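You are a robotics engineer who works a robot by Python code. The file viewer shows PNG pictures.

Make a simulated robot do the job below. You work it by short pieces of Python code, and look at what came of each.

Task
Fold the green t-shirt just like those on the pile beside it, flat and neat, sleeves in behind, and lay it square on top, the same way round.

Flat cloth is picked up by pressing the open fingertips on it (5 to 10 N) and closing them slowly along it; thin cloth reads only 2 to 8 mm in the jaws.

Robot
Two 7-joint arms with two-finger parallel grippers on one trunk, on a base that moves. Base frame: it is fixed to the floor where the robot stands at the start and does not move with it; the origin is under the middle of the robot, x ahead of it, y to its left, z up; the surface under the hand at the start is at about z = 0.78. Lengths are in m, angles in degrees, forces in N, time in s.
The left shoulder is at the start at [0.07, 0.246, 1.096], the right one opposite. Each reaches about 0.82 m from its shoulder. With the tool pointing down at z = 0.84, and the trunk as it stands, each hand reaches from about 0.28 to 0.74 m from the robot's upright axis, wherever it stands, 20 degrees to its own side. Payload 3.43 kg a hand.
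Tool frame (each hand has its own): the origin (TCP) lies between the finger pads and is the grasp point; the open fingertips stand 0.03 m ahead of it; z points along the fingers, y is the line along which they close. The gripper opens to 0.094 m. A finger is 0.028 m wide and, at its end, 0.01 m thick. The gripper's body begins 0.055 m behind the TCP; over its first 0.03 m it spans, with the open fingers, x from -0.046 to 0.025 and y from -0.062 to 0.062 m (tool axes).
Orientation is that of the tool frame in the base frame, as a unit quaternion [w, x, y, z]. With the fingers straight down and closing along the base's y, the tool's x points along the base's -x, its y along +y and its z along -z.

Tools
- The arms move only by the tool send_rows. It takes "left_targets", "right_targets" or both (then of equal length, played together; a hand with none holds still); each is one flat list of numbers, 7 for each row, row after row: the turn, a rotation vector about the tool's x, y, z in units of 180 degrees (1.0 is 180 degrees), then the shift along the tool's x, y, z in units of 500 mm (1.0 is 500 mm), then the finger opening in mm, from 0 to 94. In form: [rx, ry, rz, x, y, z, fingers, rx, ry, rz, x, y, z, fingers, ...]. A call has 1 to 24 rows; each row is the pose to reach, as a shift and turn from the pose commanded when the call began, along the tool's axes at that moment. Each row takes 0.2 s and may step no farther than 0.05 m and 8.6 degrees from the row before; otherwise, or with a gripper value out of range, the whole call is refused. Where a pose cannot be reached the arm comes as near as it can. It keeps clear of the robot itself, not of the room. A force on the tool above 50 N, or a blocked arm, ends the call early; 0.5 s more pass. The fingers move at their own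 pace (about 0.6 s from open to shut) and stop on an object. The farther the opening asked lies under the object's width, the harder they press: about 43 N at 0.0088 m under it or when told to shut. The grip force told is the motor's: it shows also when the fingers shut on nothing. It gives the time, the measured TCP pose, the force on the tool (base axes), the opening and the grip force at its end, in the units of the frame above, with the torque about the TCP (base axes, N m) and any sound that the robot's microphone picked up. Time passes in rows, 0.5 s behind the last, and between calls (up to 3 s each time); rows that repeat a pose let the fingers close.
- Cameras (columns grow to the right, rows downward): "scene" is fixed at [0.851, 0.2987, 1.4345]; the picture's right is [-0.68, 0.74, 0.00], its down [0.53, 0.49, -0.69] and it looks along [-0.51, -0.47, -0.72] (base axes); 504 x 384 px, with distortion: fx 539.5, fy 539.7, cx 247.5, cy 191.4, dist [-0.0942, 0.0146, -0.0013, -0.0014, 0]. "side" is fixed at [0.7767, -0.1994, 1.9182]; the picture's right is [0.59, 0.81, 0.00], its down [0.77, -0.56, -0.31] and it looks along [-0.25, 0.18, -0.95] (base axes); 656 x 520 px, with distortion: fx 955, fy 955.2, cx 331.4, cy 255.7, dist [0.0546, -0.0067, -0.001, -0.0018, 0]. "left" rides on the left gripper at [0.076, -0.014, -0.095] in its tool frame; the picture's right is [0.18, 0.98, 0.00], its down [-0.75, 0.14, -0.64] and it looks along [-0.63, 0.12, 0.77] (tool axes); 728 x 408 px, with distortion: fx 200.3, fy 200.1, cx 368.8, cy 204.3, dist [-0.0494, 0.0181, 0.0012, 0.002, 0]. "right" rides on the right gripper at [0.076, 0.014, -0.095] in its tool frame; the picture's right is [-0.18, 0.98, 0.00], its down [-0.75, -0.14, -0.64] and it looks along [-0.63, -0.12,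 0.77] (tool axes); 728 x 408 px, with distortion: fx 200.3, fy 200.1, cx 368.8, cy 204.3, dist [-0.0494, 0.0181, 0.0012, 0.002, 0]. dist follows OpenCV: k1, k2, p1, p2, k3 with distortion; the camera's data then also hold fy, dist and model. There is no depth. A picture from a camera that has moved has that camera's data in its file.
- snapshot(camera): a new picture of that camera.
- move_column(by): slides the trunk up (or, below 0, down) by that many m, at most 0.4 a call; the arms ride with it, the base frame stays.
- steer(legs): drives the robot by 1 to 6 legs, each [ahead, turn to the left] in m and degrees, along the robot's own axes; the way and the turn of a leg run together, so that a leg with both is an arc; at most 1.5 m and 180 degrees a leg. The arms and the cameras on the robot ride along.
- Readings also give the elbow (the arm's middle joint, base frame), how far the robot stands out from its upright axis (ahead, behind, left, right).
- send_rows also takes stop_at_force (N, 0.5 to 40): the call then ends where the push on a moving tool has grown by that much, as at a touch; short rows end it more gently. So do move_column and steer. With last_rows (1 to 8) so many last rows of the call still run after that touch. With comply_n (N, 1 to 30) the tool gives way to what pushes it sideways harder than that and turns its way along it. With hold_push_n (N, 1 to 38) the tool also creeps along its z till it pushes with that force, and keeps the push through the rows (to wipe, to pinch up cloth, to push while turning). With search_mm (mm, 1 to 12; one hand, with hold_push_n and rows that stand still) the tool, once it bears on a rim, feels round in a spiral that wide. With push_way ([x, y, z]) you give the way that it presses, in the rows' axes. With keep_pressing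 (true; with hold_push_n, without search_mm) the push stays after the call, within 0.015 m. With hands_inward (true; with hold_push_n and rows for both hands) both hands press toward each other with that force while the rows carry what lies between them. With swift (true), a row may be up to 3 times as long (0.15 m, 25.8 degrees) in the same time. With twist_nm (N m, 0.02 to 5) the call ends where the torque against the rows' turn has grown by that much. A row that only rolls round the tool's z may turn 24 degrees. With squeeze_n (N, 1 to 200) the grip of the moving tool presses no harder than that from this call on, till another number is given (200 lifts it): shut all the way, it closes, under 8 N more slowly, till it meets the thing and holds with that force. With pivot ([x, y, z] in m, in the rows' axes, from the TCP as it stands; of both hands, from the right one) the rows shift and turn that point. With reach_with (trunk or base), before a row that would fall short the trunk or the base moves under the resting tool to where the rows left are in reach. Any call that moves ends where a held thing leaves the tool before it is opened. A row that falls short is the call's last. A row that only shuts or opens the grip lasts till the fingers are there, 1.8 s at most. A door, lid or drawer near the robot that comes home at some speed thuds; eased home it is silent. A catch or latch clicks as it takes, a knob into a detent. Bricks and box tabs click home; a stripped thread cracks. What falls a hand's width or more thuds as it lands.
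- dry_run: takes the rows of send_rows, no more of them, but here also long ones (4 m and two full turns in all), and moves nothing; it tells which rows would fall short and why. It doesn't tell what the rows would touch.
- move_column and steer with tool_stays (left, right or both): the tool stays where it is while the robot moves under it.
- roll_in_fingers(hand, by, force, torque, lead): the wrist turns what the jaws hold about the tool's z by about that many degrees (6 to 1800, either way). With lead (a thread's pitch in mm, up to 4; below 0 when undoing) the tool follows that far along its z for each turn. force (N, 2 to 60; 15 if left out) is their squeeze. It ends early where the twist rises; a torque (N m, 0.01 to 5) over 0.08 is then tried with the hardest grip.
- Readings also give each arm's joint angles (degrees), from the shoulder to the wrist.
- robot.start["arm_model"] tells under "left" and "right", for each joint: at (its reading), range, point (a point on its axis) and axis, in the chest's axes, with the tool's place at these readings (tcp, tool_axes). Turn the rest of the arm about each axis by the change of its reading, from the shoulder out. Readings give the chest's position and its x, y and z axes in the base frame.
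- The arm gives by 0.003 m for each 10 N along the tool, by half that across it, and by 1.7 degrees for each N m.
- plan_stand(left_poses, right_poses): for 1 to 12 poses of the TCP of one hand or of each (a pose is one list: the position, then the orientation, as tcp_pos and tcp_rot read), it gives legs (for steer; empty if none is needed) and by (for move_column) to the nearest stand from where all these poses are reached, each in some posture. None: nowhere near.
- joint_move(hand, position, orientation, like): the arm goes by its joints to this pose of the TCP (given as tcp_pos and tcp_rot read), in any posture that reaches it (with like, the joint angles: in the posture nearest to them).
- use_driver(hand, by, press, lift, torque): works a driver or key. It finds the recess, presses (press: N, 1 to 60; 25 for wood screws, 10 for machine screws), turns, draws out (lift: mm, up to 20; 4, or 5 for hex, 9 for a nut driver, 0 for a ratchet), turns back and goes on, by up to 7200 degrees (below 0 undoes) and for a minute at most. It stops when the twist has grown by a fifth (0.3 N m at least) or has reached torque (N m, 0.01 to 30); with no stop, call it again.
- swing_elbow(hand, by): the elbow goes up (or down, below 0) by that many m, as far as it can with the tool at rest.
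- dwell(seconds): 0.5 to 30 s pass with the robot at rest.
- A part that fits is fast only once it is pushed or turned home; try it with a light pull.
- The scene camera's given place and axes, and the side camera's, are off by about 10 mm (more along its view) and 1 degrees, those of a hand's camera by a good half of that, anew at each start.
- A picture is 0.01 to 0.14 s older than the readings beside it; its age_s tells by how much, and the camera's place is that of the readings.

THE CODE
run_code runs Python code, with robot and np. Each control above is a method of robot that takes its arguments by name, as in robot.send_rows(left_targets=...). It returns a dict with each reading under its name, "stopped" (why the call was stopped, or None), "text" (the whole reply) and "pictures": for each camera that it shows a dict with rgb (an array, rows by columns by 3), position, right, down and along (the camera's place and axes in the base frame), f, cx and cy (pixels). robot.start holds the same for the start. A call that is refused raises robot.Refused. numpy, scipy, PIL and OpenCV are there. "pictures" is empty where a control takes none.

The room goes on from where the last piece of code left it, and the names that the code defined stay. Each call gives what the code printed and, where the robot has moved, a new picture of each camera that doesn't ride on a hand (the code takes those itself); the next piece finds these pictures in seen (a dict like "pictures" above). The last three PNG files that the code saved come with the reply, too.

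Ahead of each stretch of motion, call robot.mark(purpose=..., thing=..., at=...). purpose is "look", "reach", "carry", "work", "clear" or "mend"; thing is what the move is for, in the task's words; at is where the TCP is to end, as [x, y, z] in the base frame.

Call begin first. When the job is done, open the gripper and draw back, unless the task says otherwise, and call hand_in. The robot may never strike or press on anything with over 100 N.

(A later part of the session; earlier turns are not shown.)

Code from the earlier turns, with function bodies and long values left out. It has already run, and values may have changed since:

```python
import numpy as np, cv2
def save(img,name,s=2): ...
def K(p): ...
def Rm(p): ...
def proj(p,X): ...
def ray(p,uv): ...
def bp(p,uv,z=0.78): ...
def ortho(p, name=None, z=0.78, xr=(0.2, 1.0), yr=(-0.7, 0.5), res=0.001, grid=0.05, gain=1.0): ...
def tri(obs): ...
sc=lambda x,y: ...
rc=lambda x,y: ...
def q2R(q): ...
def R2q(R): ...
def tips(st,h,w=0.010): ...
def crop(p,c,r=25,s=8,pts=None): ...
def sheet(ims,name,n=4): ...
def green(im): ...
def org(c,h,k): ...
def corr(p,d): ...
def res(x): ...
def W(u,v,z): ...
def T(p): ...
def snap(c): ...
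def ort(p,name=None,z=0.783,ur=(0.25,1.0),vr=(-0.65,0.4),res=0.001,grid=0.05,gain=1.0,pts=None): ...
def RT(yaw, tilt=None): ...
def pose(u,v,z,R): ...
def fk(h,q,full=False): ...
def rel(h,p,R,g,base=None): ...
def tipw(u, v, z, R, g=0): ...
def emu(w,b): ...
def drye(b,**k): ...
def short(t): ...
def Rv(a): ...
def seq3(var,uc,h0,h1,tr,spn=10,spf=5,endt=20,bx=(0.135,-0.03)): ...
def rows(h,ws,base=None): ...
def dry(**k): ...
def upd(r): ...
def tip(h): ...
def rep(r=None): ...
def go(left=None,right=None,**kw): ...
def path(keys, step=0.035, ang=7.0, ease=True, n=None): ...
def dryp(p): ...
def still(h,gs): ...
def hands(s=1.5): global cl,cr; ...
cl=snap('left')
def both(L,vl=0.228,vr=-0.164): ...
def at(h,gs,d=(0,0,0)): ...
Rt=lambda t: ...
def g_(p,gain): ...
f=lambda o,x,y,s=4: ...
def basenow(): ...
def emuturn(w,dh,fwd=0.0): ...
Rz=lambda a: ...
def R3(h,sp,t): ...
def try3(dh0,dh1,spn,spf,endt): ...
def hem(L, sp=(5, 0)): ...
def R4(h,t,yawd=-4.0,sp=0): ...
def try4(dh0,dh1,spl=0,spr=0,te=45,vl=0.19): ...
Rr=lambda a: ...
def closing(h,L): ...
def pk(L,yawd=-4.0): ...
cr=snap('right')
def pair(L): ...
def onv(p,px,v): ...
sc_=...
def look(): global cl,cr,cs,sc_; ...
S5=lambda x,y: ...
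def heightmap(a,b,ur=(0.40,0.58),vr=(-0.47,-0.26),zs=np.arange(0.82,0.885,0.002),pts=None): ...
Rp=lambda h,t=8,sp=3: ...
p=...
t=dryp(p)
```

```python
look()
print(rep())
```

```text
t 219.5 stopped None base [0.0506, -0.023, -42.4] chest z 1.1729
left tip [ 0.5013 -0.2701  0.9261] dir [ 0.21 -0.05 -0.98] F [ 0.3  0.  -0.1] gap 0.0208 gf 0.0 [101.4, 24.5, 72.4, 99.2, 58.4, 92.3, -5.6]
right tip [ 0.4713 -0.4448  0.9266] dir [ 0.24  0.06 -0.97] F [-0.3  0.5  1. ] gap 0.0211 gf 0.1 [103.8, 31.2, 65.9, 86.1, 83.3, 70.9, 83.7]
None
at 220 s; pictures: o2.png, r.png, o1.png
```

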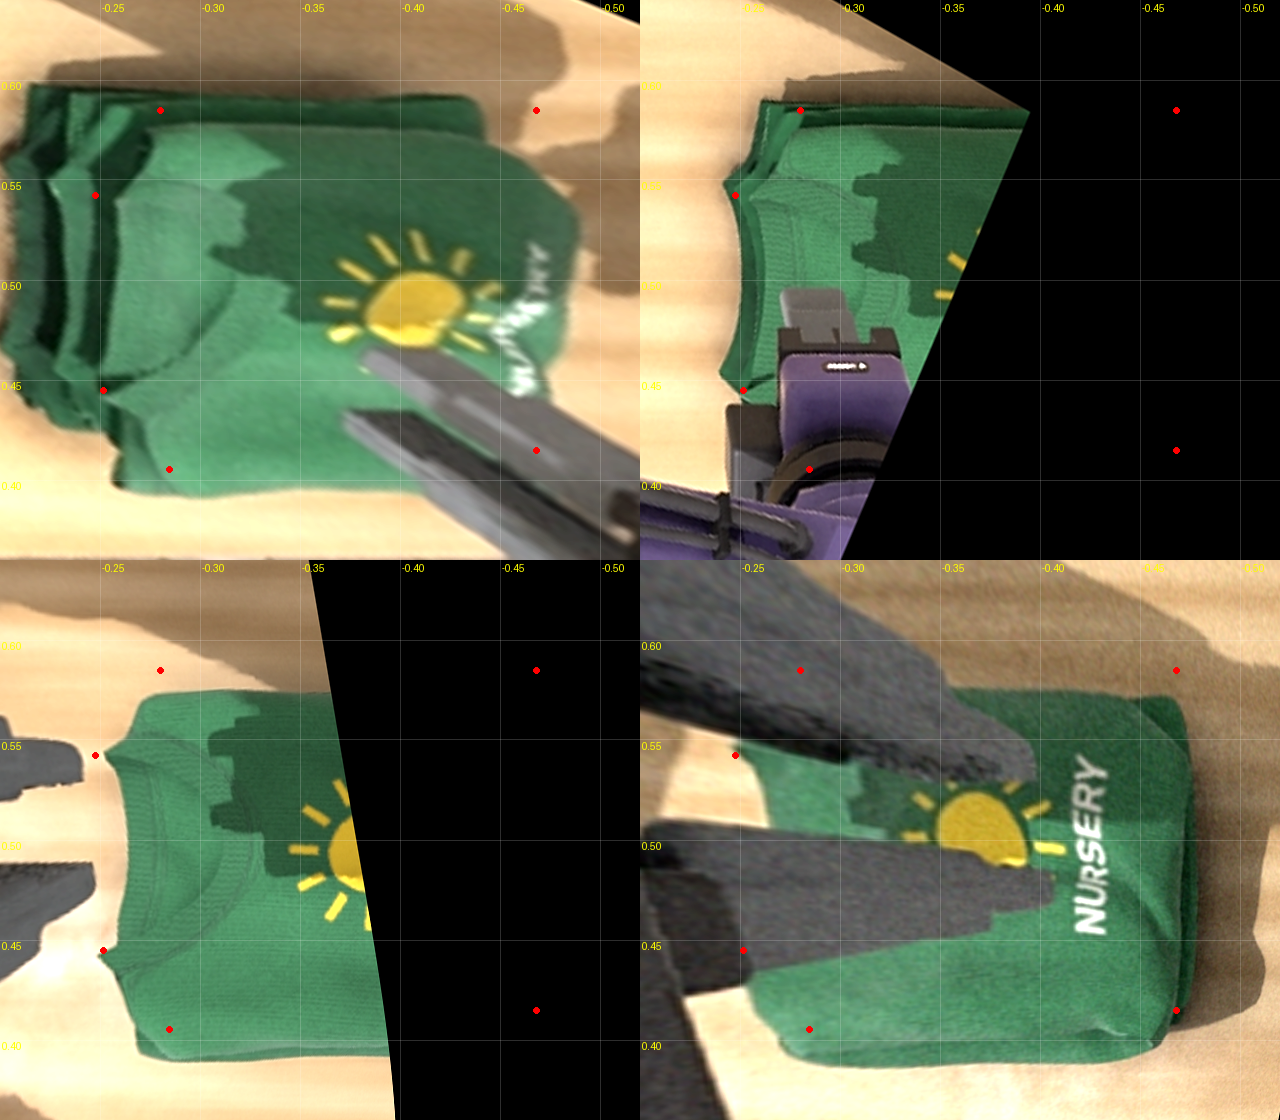

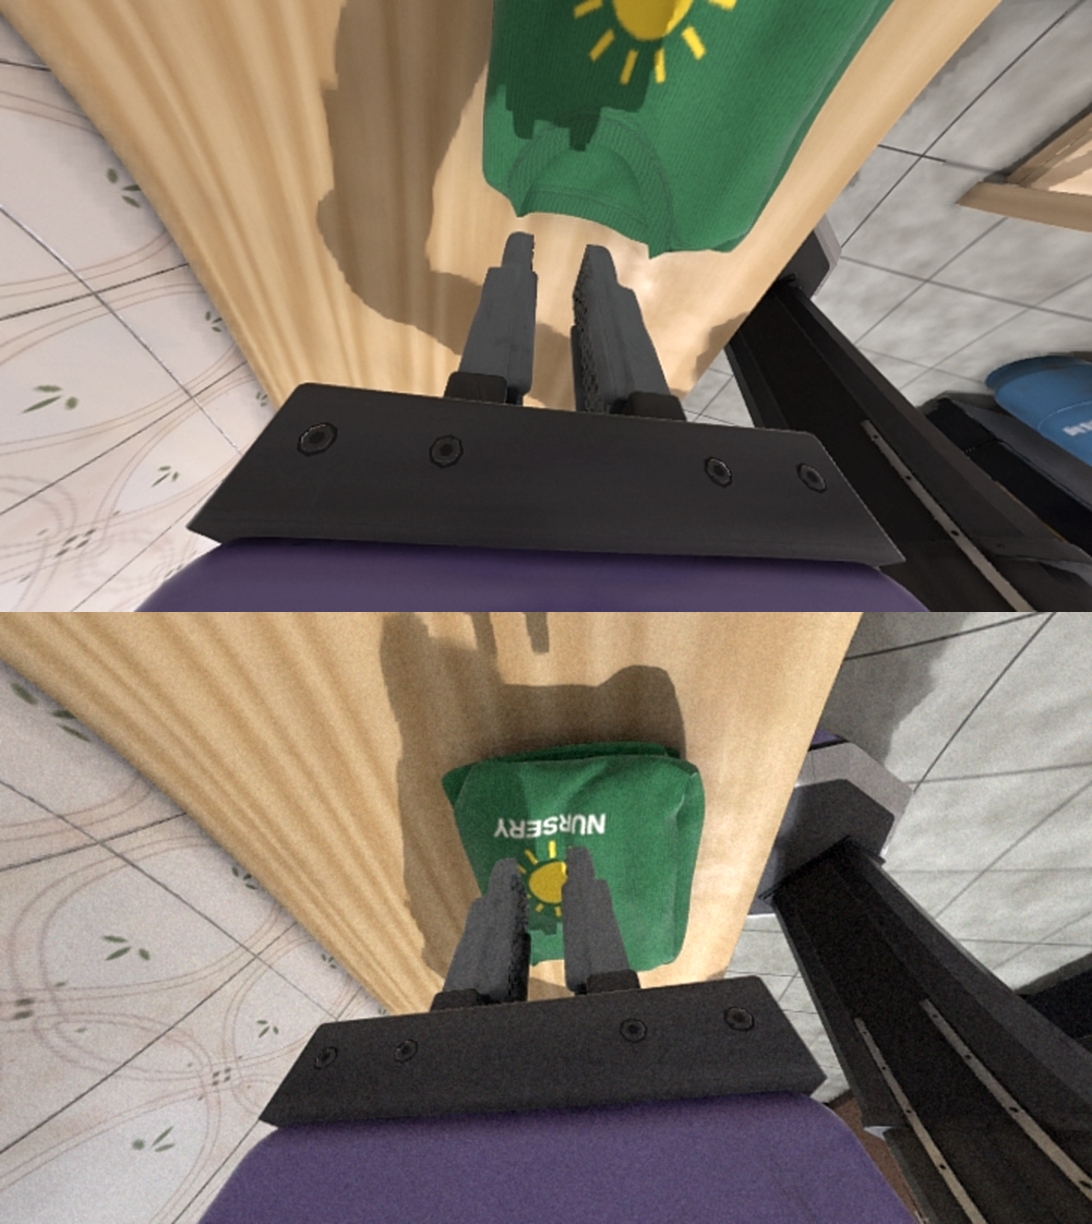

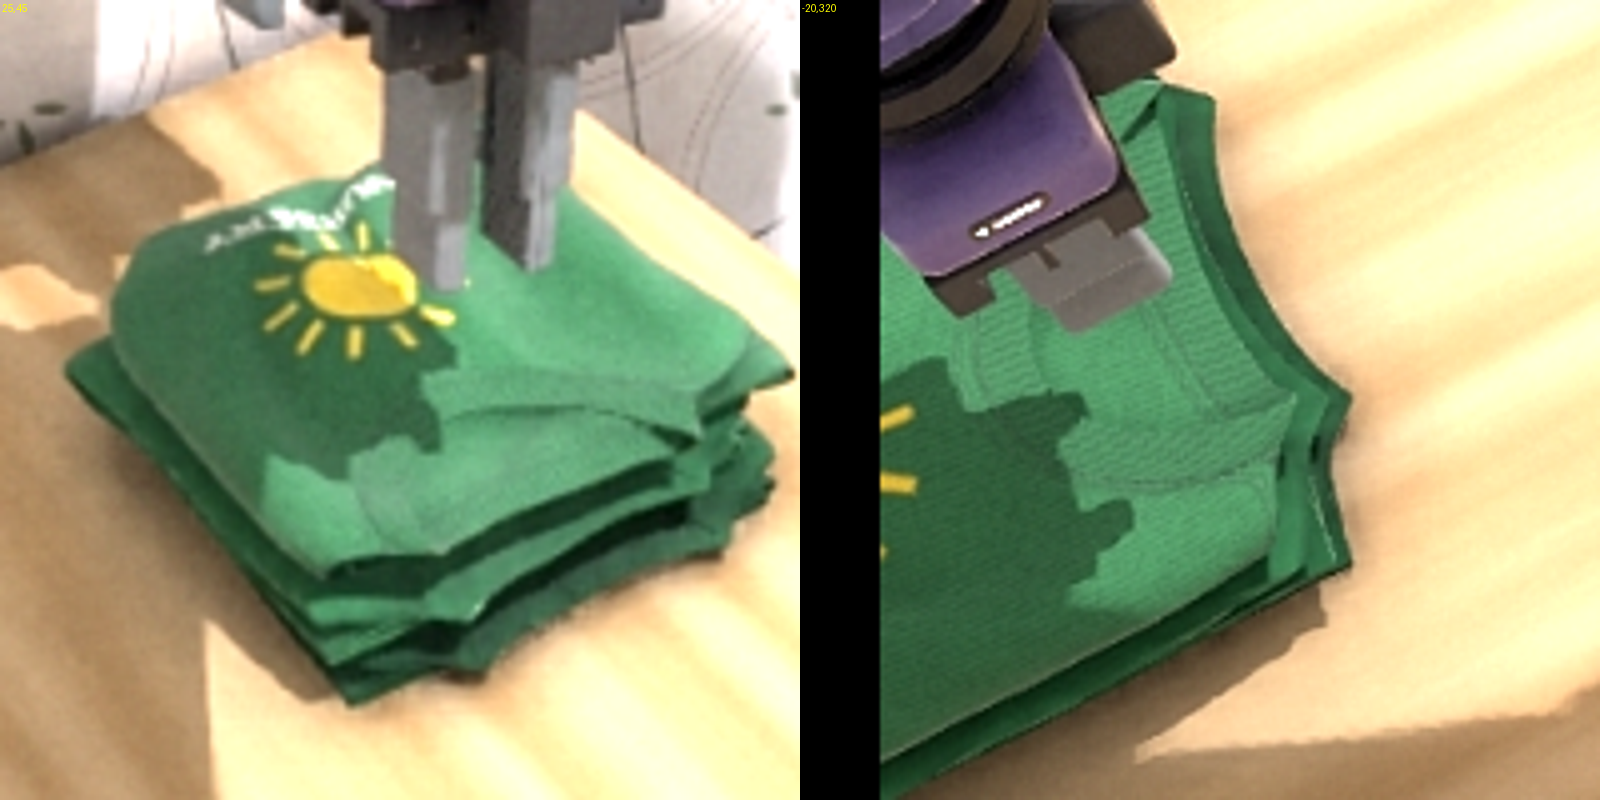

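```python
RL=Rp('left',12);RR=Rp('right',14)
p=path({'left':[((0.485,-0.235,0.965),RL,55),((0.44,-0.15,1.0),RL,94)],'right':[((0.483,-0.44,0.885),RR,24),((0.487,-0.44,0.842),RR,24)]})
print(dryp(p))
```

```text
every row is in reach
at 220 s; pictures: scene, side
```

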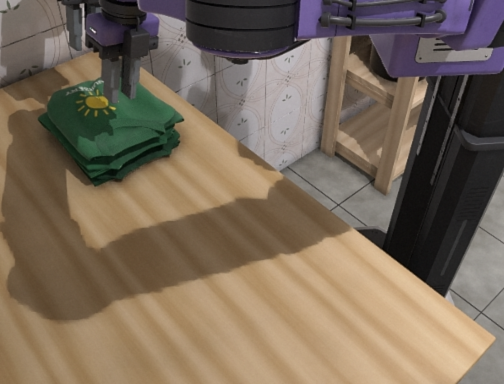

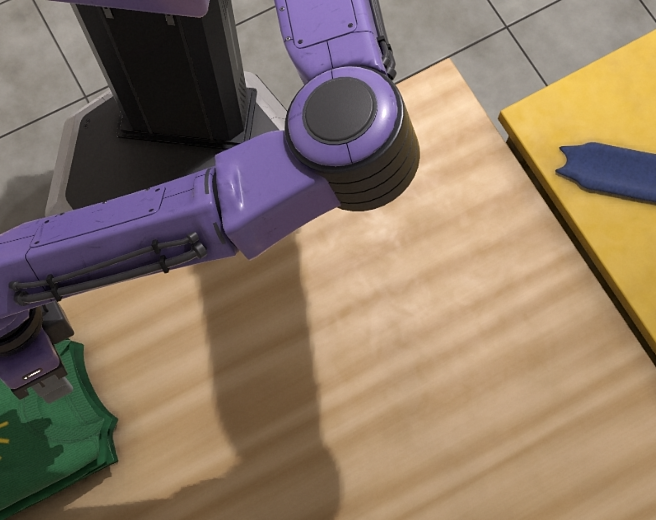

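```python
robot.mark(purpose='work',thing='green t-shirt',at=list(map(float,p['right'][-1][0])))
r=go(**p)
r=go(right=still('right',[24]*9),hold_push_n=9)
rep()
t=tip('right')
p=path({'right':[((t[0],t[1],t[2]+0.03),RR,24),((0.48,-0.43,0.92),RR,30)]})
robot.mark(purpose='work',thing='green t-shirt',at=list(map(float,p['right'][-1][0])))
r=go(**p)
rep();look()
```

```text
t 223.5 stopped None base [0.0506, -0.023, -42.4] chest z 1.173
left tip [ 0.4391 -0.1499  1.0002] dir [ 0.21 -0.04 -0.98] F [ 0.5 -0.2  0.4] gap 0.0939 gf 0.1 [114.7, 43.7, 75.0, 130.3, 61.7, 101.8, 0.1]
right tip [ 0.4884 -0.4395  0.8358] dir [ 0.23  0.06 -0.97] F [-1.9 -0.2  7.4] gap 0.0242 gf 0.5 [92.9, 24.9, 64.7, 76.8, 81.6, 62.5, 84.8]
t 225.1 stopped None base [0.0506, -0.023, -42.4] chest z 1.1729
left tip [ 0.4398 -0.1503  0.9999] dir [ 0.21 -0.04 -0.98] F [-0.1  0.3  0.2] gap 0.0939 gf 0.2 [114.7, 43.7, 75.0, 130.3, 61.7, 101.8, 0.1]
right tip [ 0.4805 -0.4303  0.9176] dir [ 0.25  0.06 -0.97] F [-0.1  0.8  0.5] gap 0.0302 gf 0.1 [102.4, 29.2, 66.3, 85.6, 82.3, 69.4, 86.3]
at 225 s; pictures: scene, side, o2.png, r.png, o1.png
```

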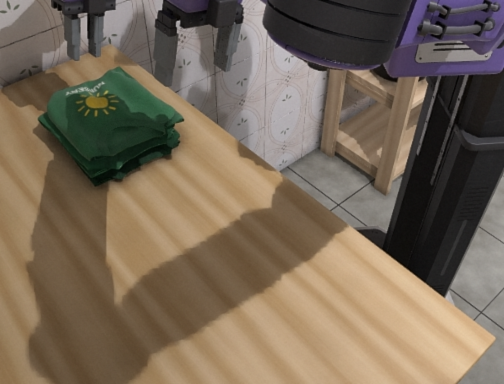

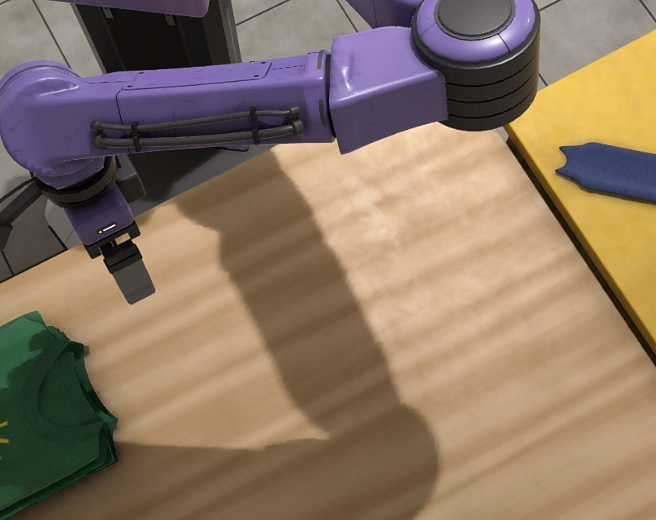

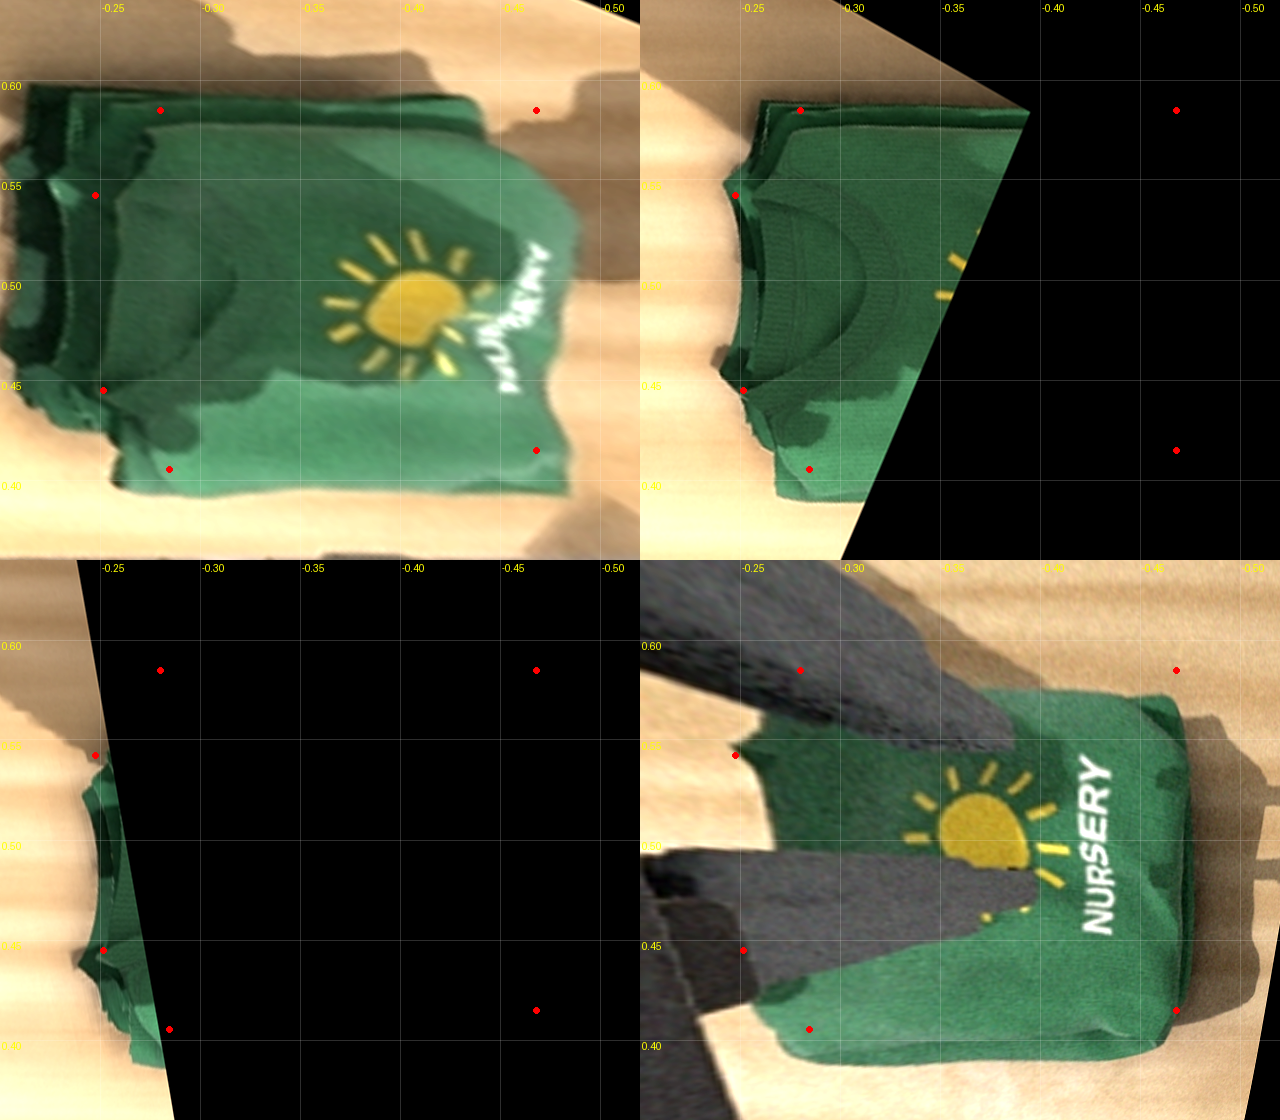

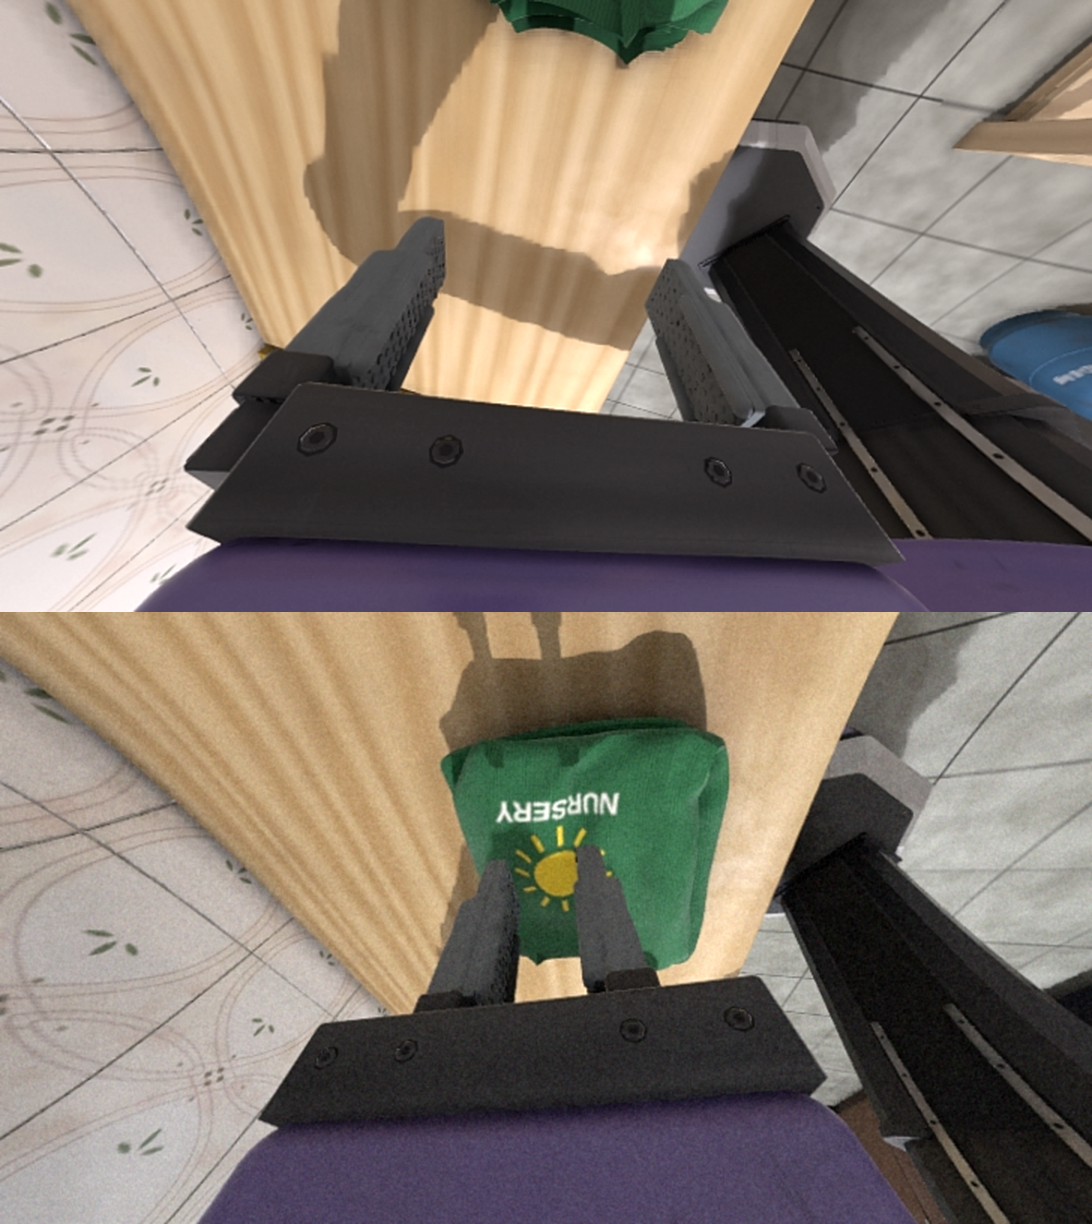

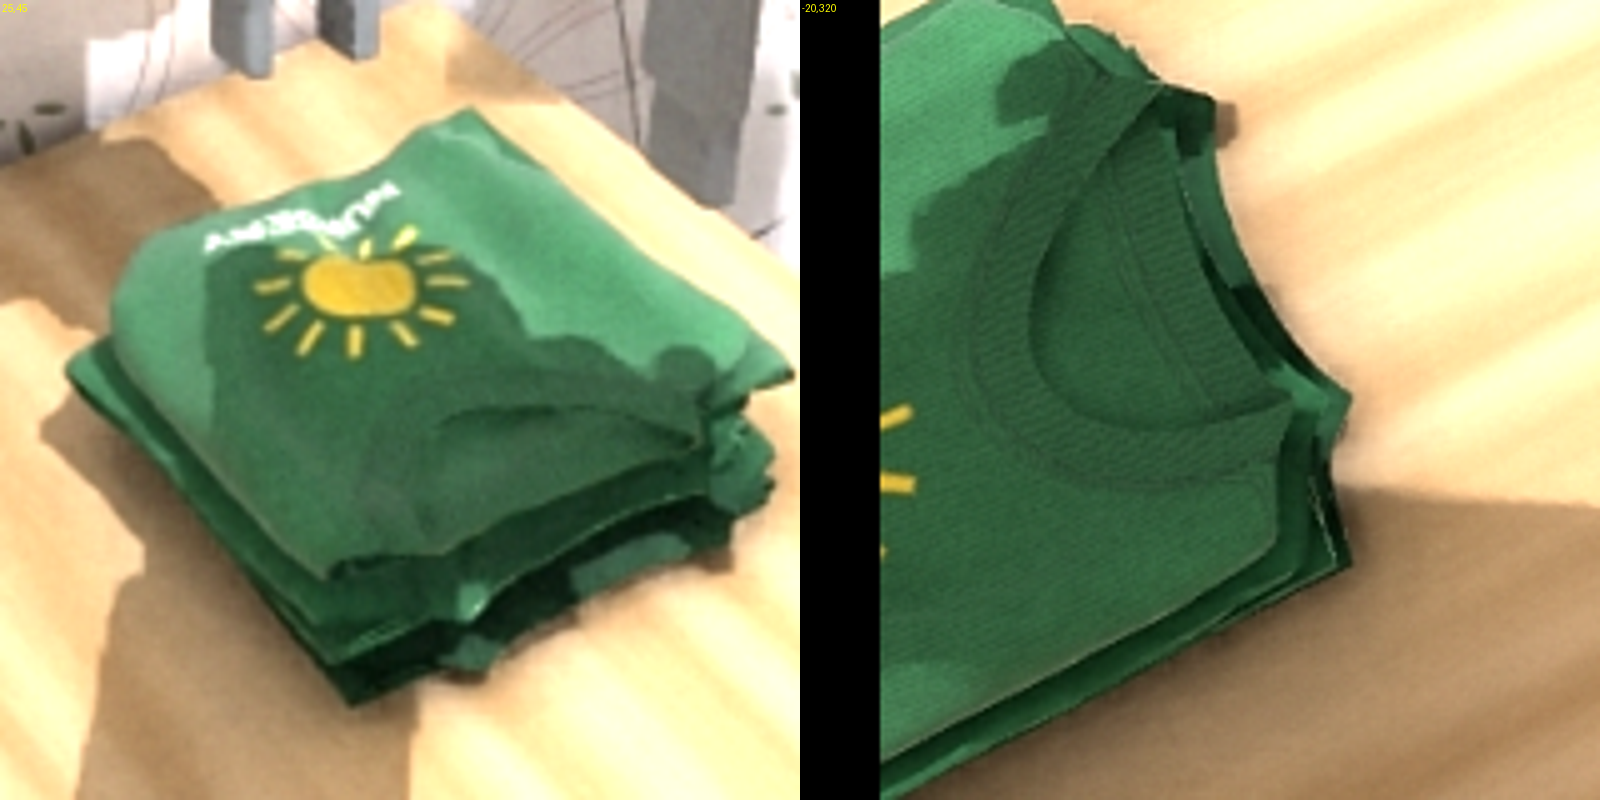

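```python
sheet([crop(g_(cr,1.6),(385,150),r=125,s=4),crop(g_(sc_,1.9),(105,110),r=70,s=7)],'o1.png',2)
```

```text
at 225 s; pictures: o1.png
```

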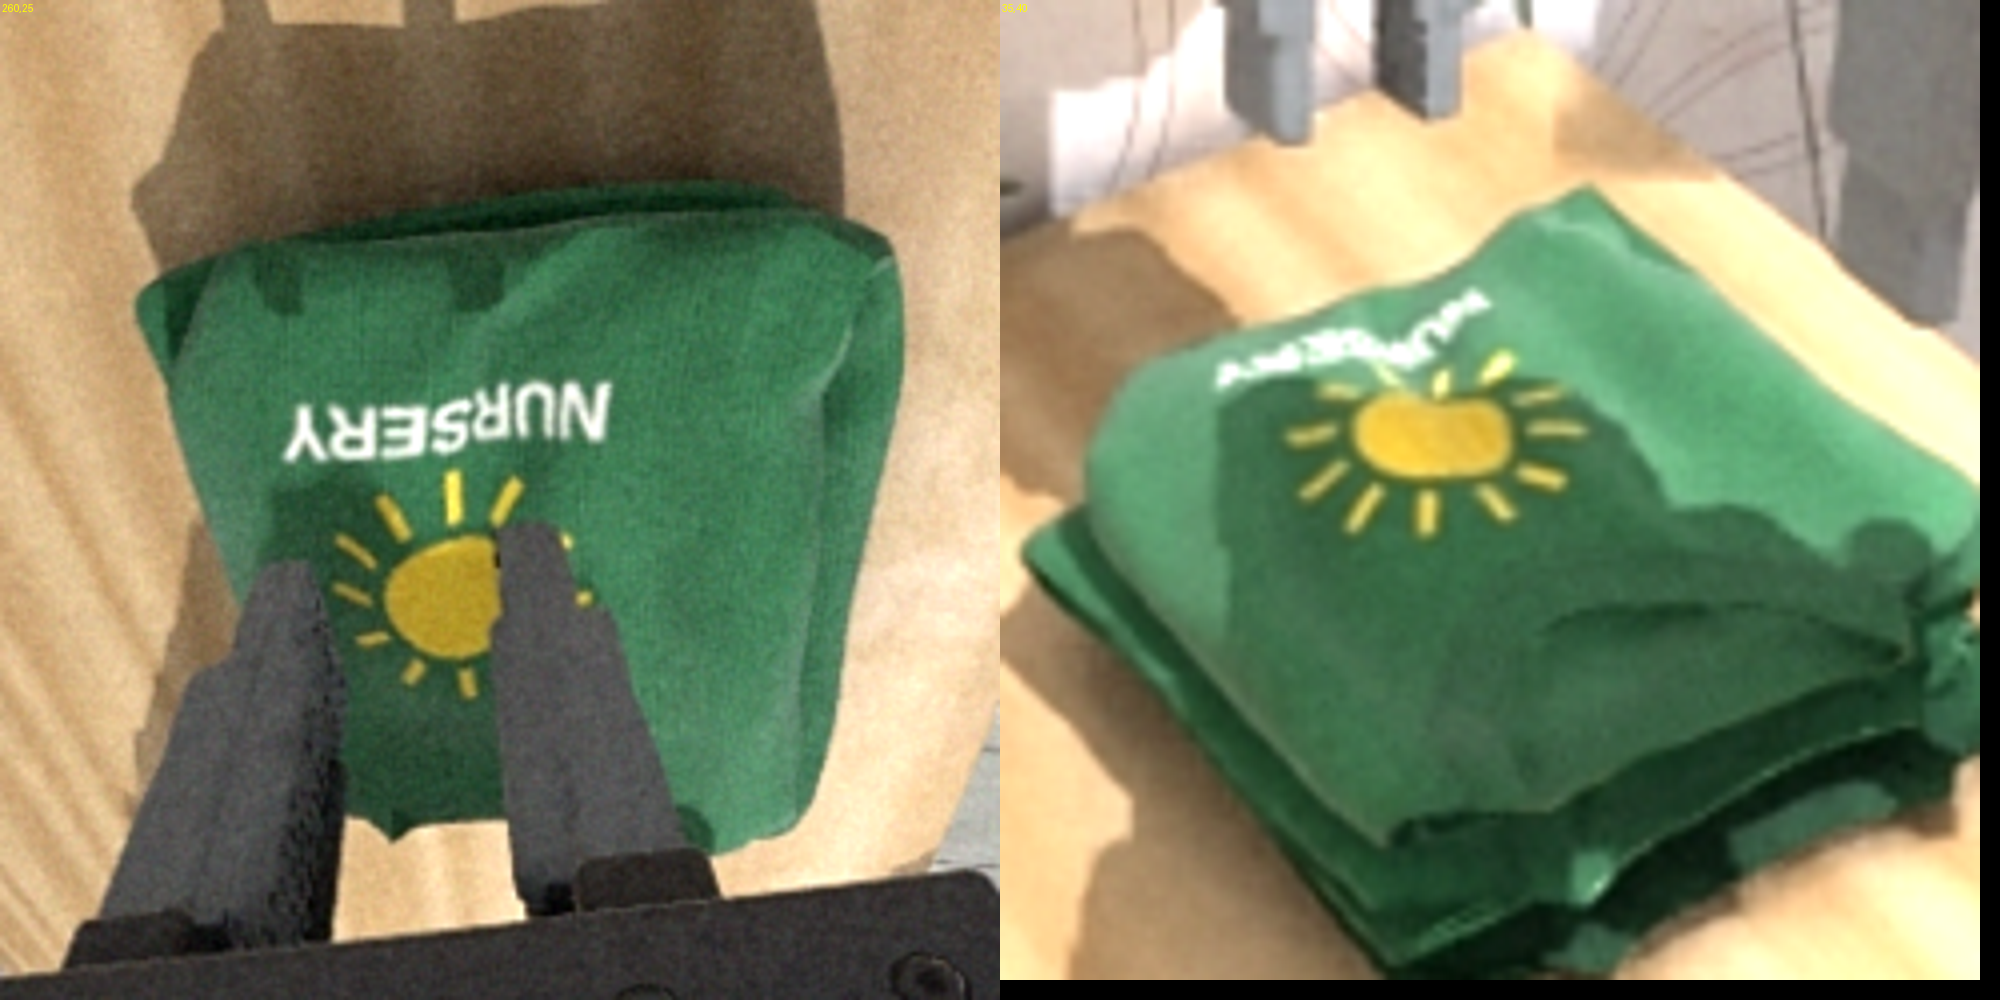

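```python
R_=lambda x,y:(260+x/4-.5,25+y/4-.5)
S_=lambda x,y:(35+(x-1000)/7-.5,40+y/7-.5)
pairs={'Y foot':((310,405),(1240,362)),'Y top':((287,460),(1217,385)),'N top':((603,438),(1487,305)),'N foot':((607,385),(1470,292)),'ray v':((454,497),(1388,378)),'ray near':((508,500),(1441,383)),'ray far':((393,517),(1338,391)),'ray far2':((355,552),(1310,436)),'ray3':((354,595),(1322,481)),'ray4':((372,638),(1363,509)),'ray5':((414,672),(1428,513)),'ray6':((468,682),(1497,503)),'near corner':((888,245),(1590,187)),'near fold':((850,310),(1570,228))}
for k,(a,b) in pairs.items():
    X,e=tri([(cr,np.array(R_(*a))),(sc_,np.array(S_(*b)))]);print(k,np.round(T(X),3),e)
```

```text
Y foot [ 0.52  -0.443  0.856] [array([1. , 0.3]), array([-0.5, -0. ])]
Y top [ 0.53  -0.432  0.859] [array([-0.5, -0.2]), array([0.4, 0. ])]
N top [ 0.454 -0.429  0.85 ] [array([-0.2, -0.1]), array([ 0.2, -0. ])]
N foot [ 0.453 -0.44   0.848] [array([-0.3, -0.1]), array([ 0.2, -0. ])]
ray v [ 0.491 -0.416  0.851] [array([-0.2, -0.1]), array([ 0.1, -0. ])]
ray near [ 0.479 -0.411  0.846] [array([-0.3, -0.1]), array([ 0.2, -0. ])]
ray far [ 0.506 -0.413  0.856] [array([0.1, 0. ]), array([0., 0.])]
ray far2 [ 0.52  -0.402  0.854] [array([-0.3, -0.1]), array([ 0.2, -0. ])]
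ray3 [ 0.525 -0.386  0.852] [array([-0.5, -0.2]), array([ 0.4, -0. ])]
ray4 [ 0.523 -0.37   0.851] [array([-0.2, -0. ]), array([ 0.2, -0. ])]
ray5 [ 0.512 -0.357  0.851] [array([-0., -0.]), array([0.1, 0. ])]
ray6 [ 0.496 -0.352  0.849] [array([0.1, 0. ]), array([-0.,  0.])]
near corner [ 0.401 -0.464  0.848] [array([-0.8, -0.2]), array([ 0.3, -0.1])]
near fold [ 0.41  -0.453  0.845] [array([-6.2, -1.7]), array([ 2.3, -1.2])]
at 225 s; pictures: none, as the robot has not moved
```

```python
p=path({'right':[((0.52,-0.414,0.885),RR,24),((0.531,-0.412,0.842),RR,24)]})
print(dryp(p))
robot.mark(purpose='work',thing='green t-shirt',at=list(map(float,p['right'][-1][0])))
r=go(**p)
r=go(right=still('right',[24]*8),hold_push_n=9)
rep()
t=tip('right')
p=path({'right':[((t[0]-0.003,t[1],t[2]+0.04),RR,24),((0.50,-0.415,0.93),RR,55),((0.45,-0.42,1.0),RR,94)]})
d=dryp(p);print(d)
robot.mark(purpose='clear',thing='green t-shirt',at=list(map(float,p['right'][-1][0])))
r=go(**p)
rep();look()
```

```text
every row is in reach
t 228.5 stopped None base [0.0506, -0.023, -42.4] chest z 1.173
left tip [ 0.439  -0.1498  1.0002] dir [ 0.21 -0.04 -0.98] F [-0.1  0.1  0.3] gap 0.0939 gf 0.0 [114.7, 43.7, 75.0, 130.3, 61.7, 101.8, 0.1]
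right tip [ 0.5313 -0.4111  0.8382] dir [ 0.23  0.06 -0.97] F [-2.2  0.7  6.6] gap 0.0231 gf 0.2 [90.7, 15.3, 66.7, 65.9, 83.5, 64.9, 82.7]
every row is in reach
t 230.7 stopped None base [0.0506, -0.023, -42.4] chest z 1.1729
left tip [ 0.4398 -0.1503  0.9999] dir [ 0.21 -0.04 -0.98] F [-0.1  0.5  0.7] gap 0.0939 gf 0.1 [114.7, 43.7, 75.0, 130.3, 61.7, 101.8, 0.1]
right tip [ 0.4497 -0.4201  0.9966] dir [ 0.25  0.06 -0.97] F [ 0.4 -0.1  1.5] gap 0.0941 gf 0.2 [111.9, 35.3, 68.4, 95.0, 83.8, 77.5, 86.1]
at 231 s; pictures: scene, side, o2.png, r.png, o1.png
```

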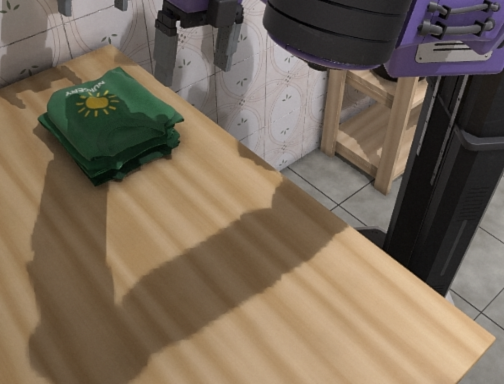

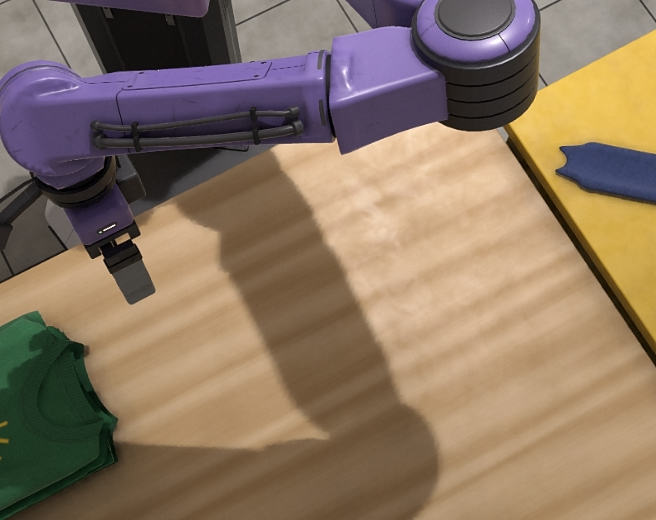

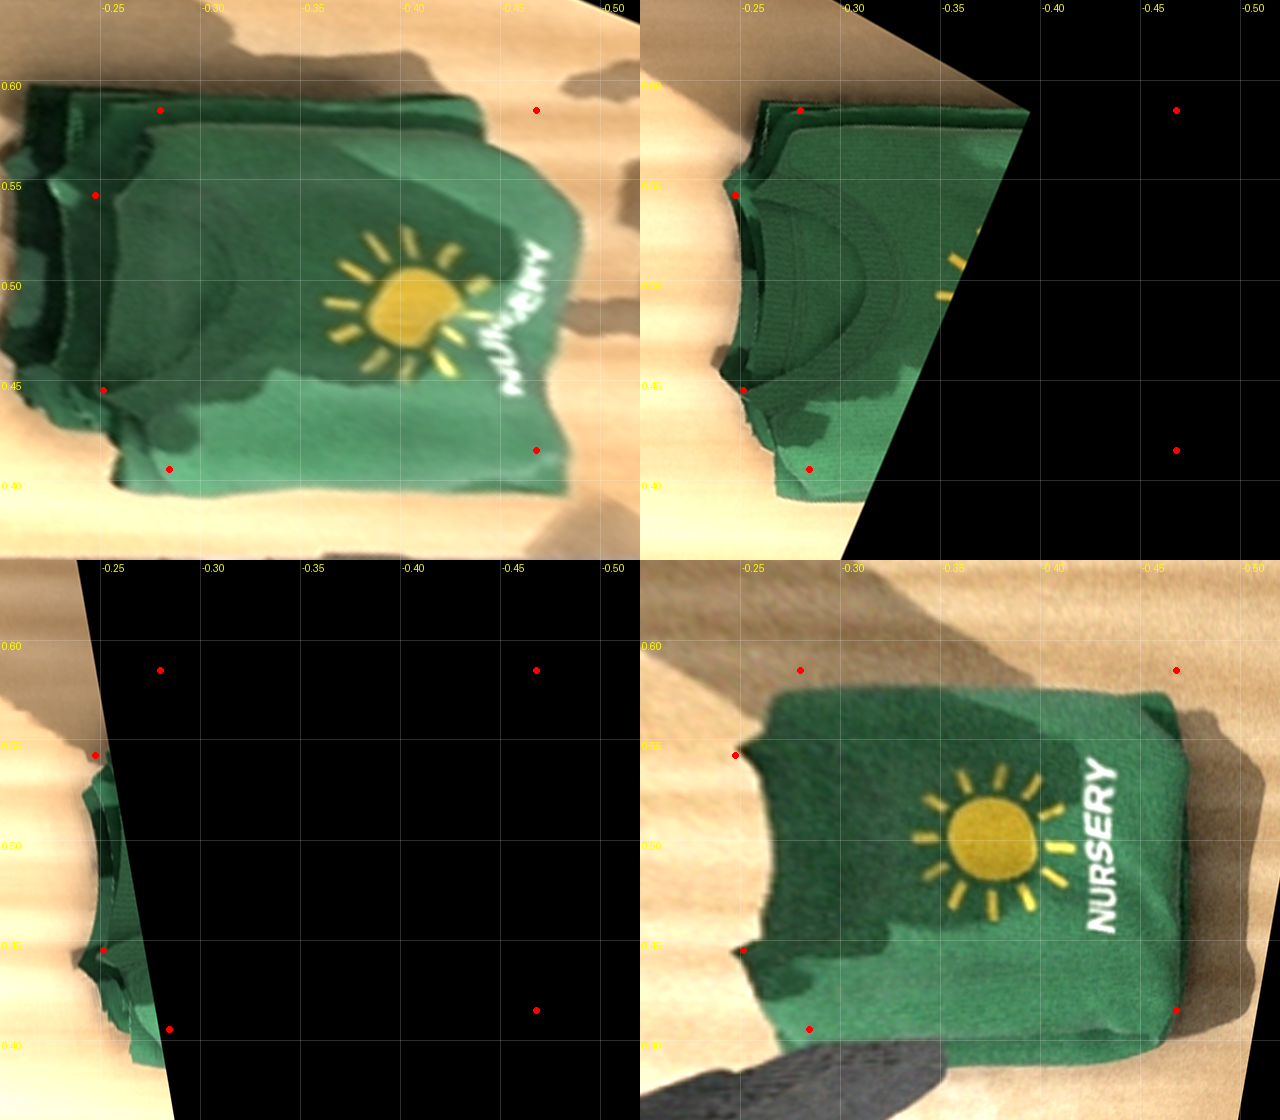

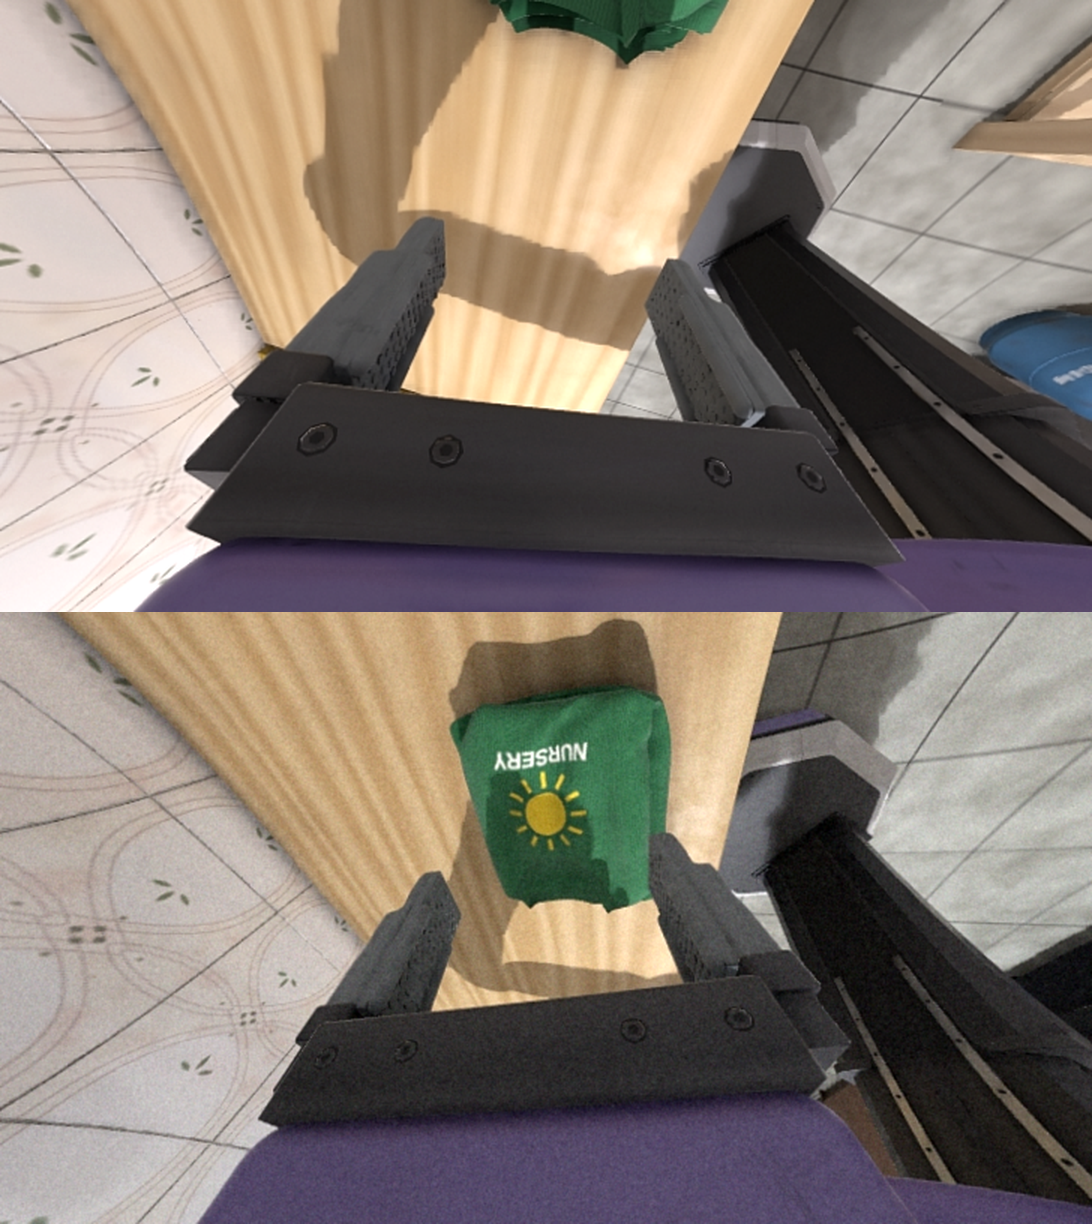

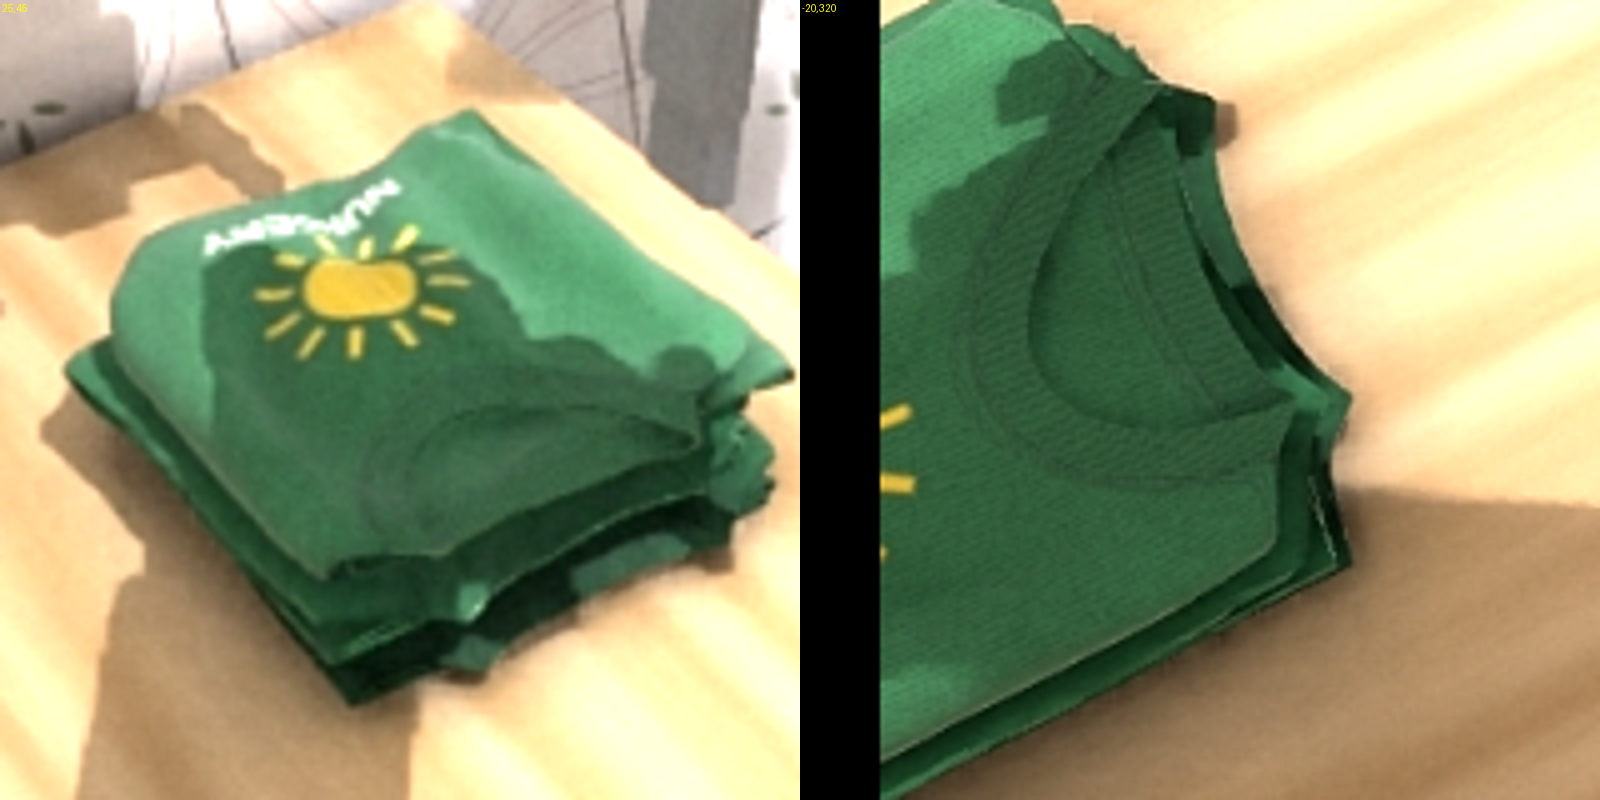

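Request:
hand_in()

```text
Handed in.
```

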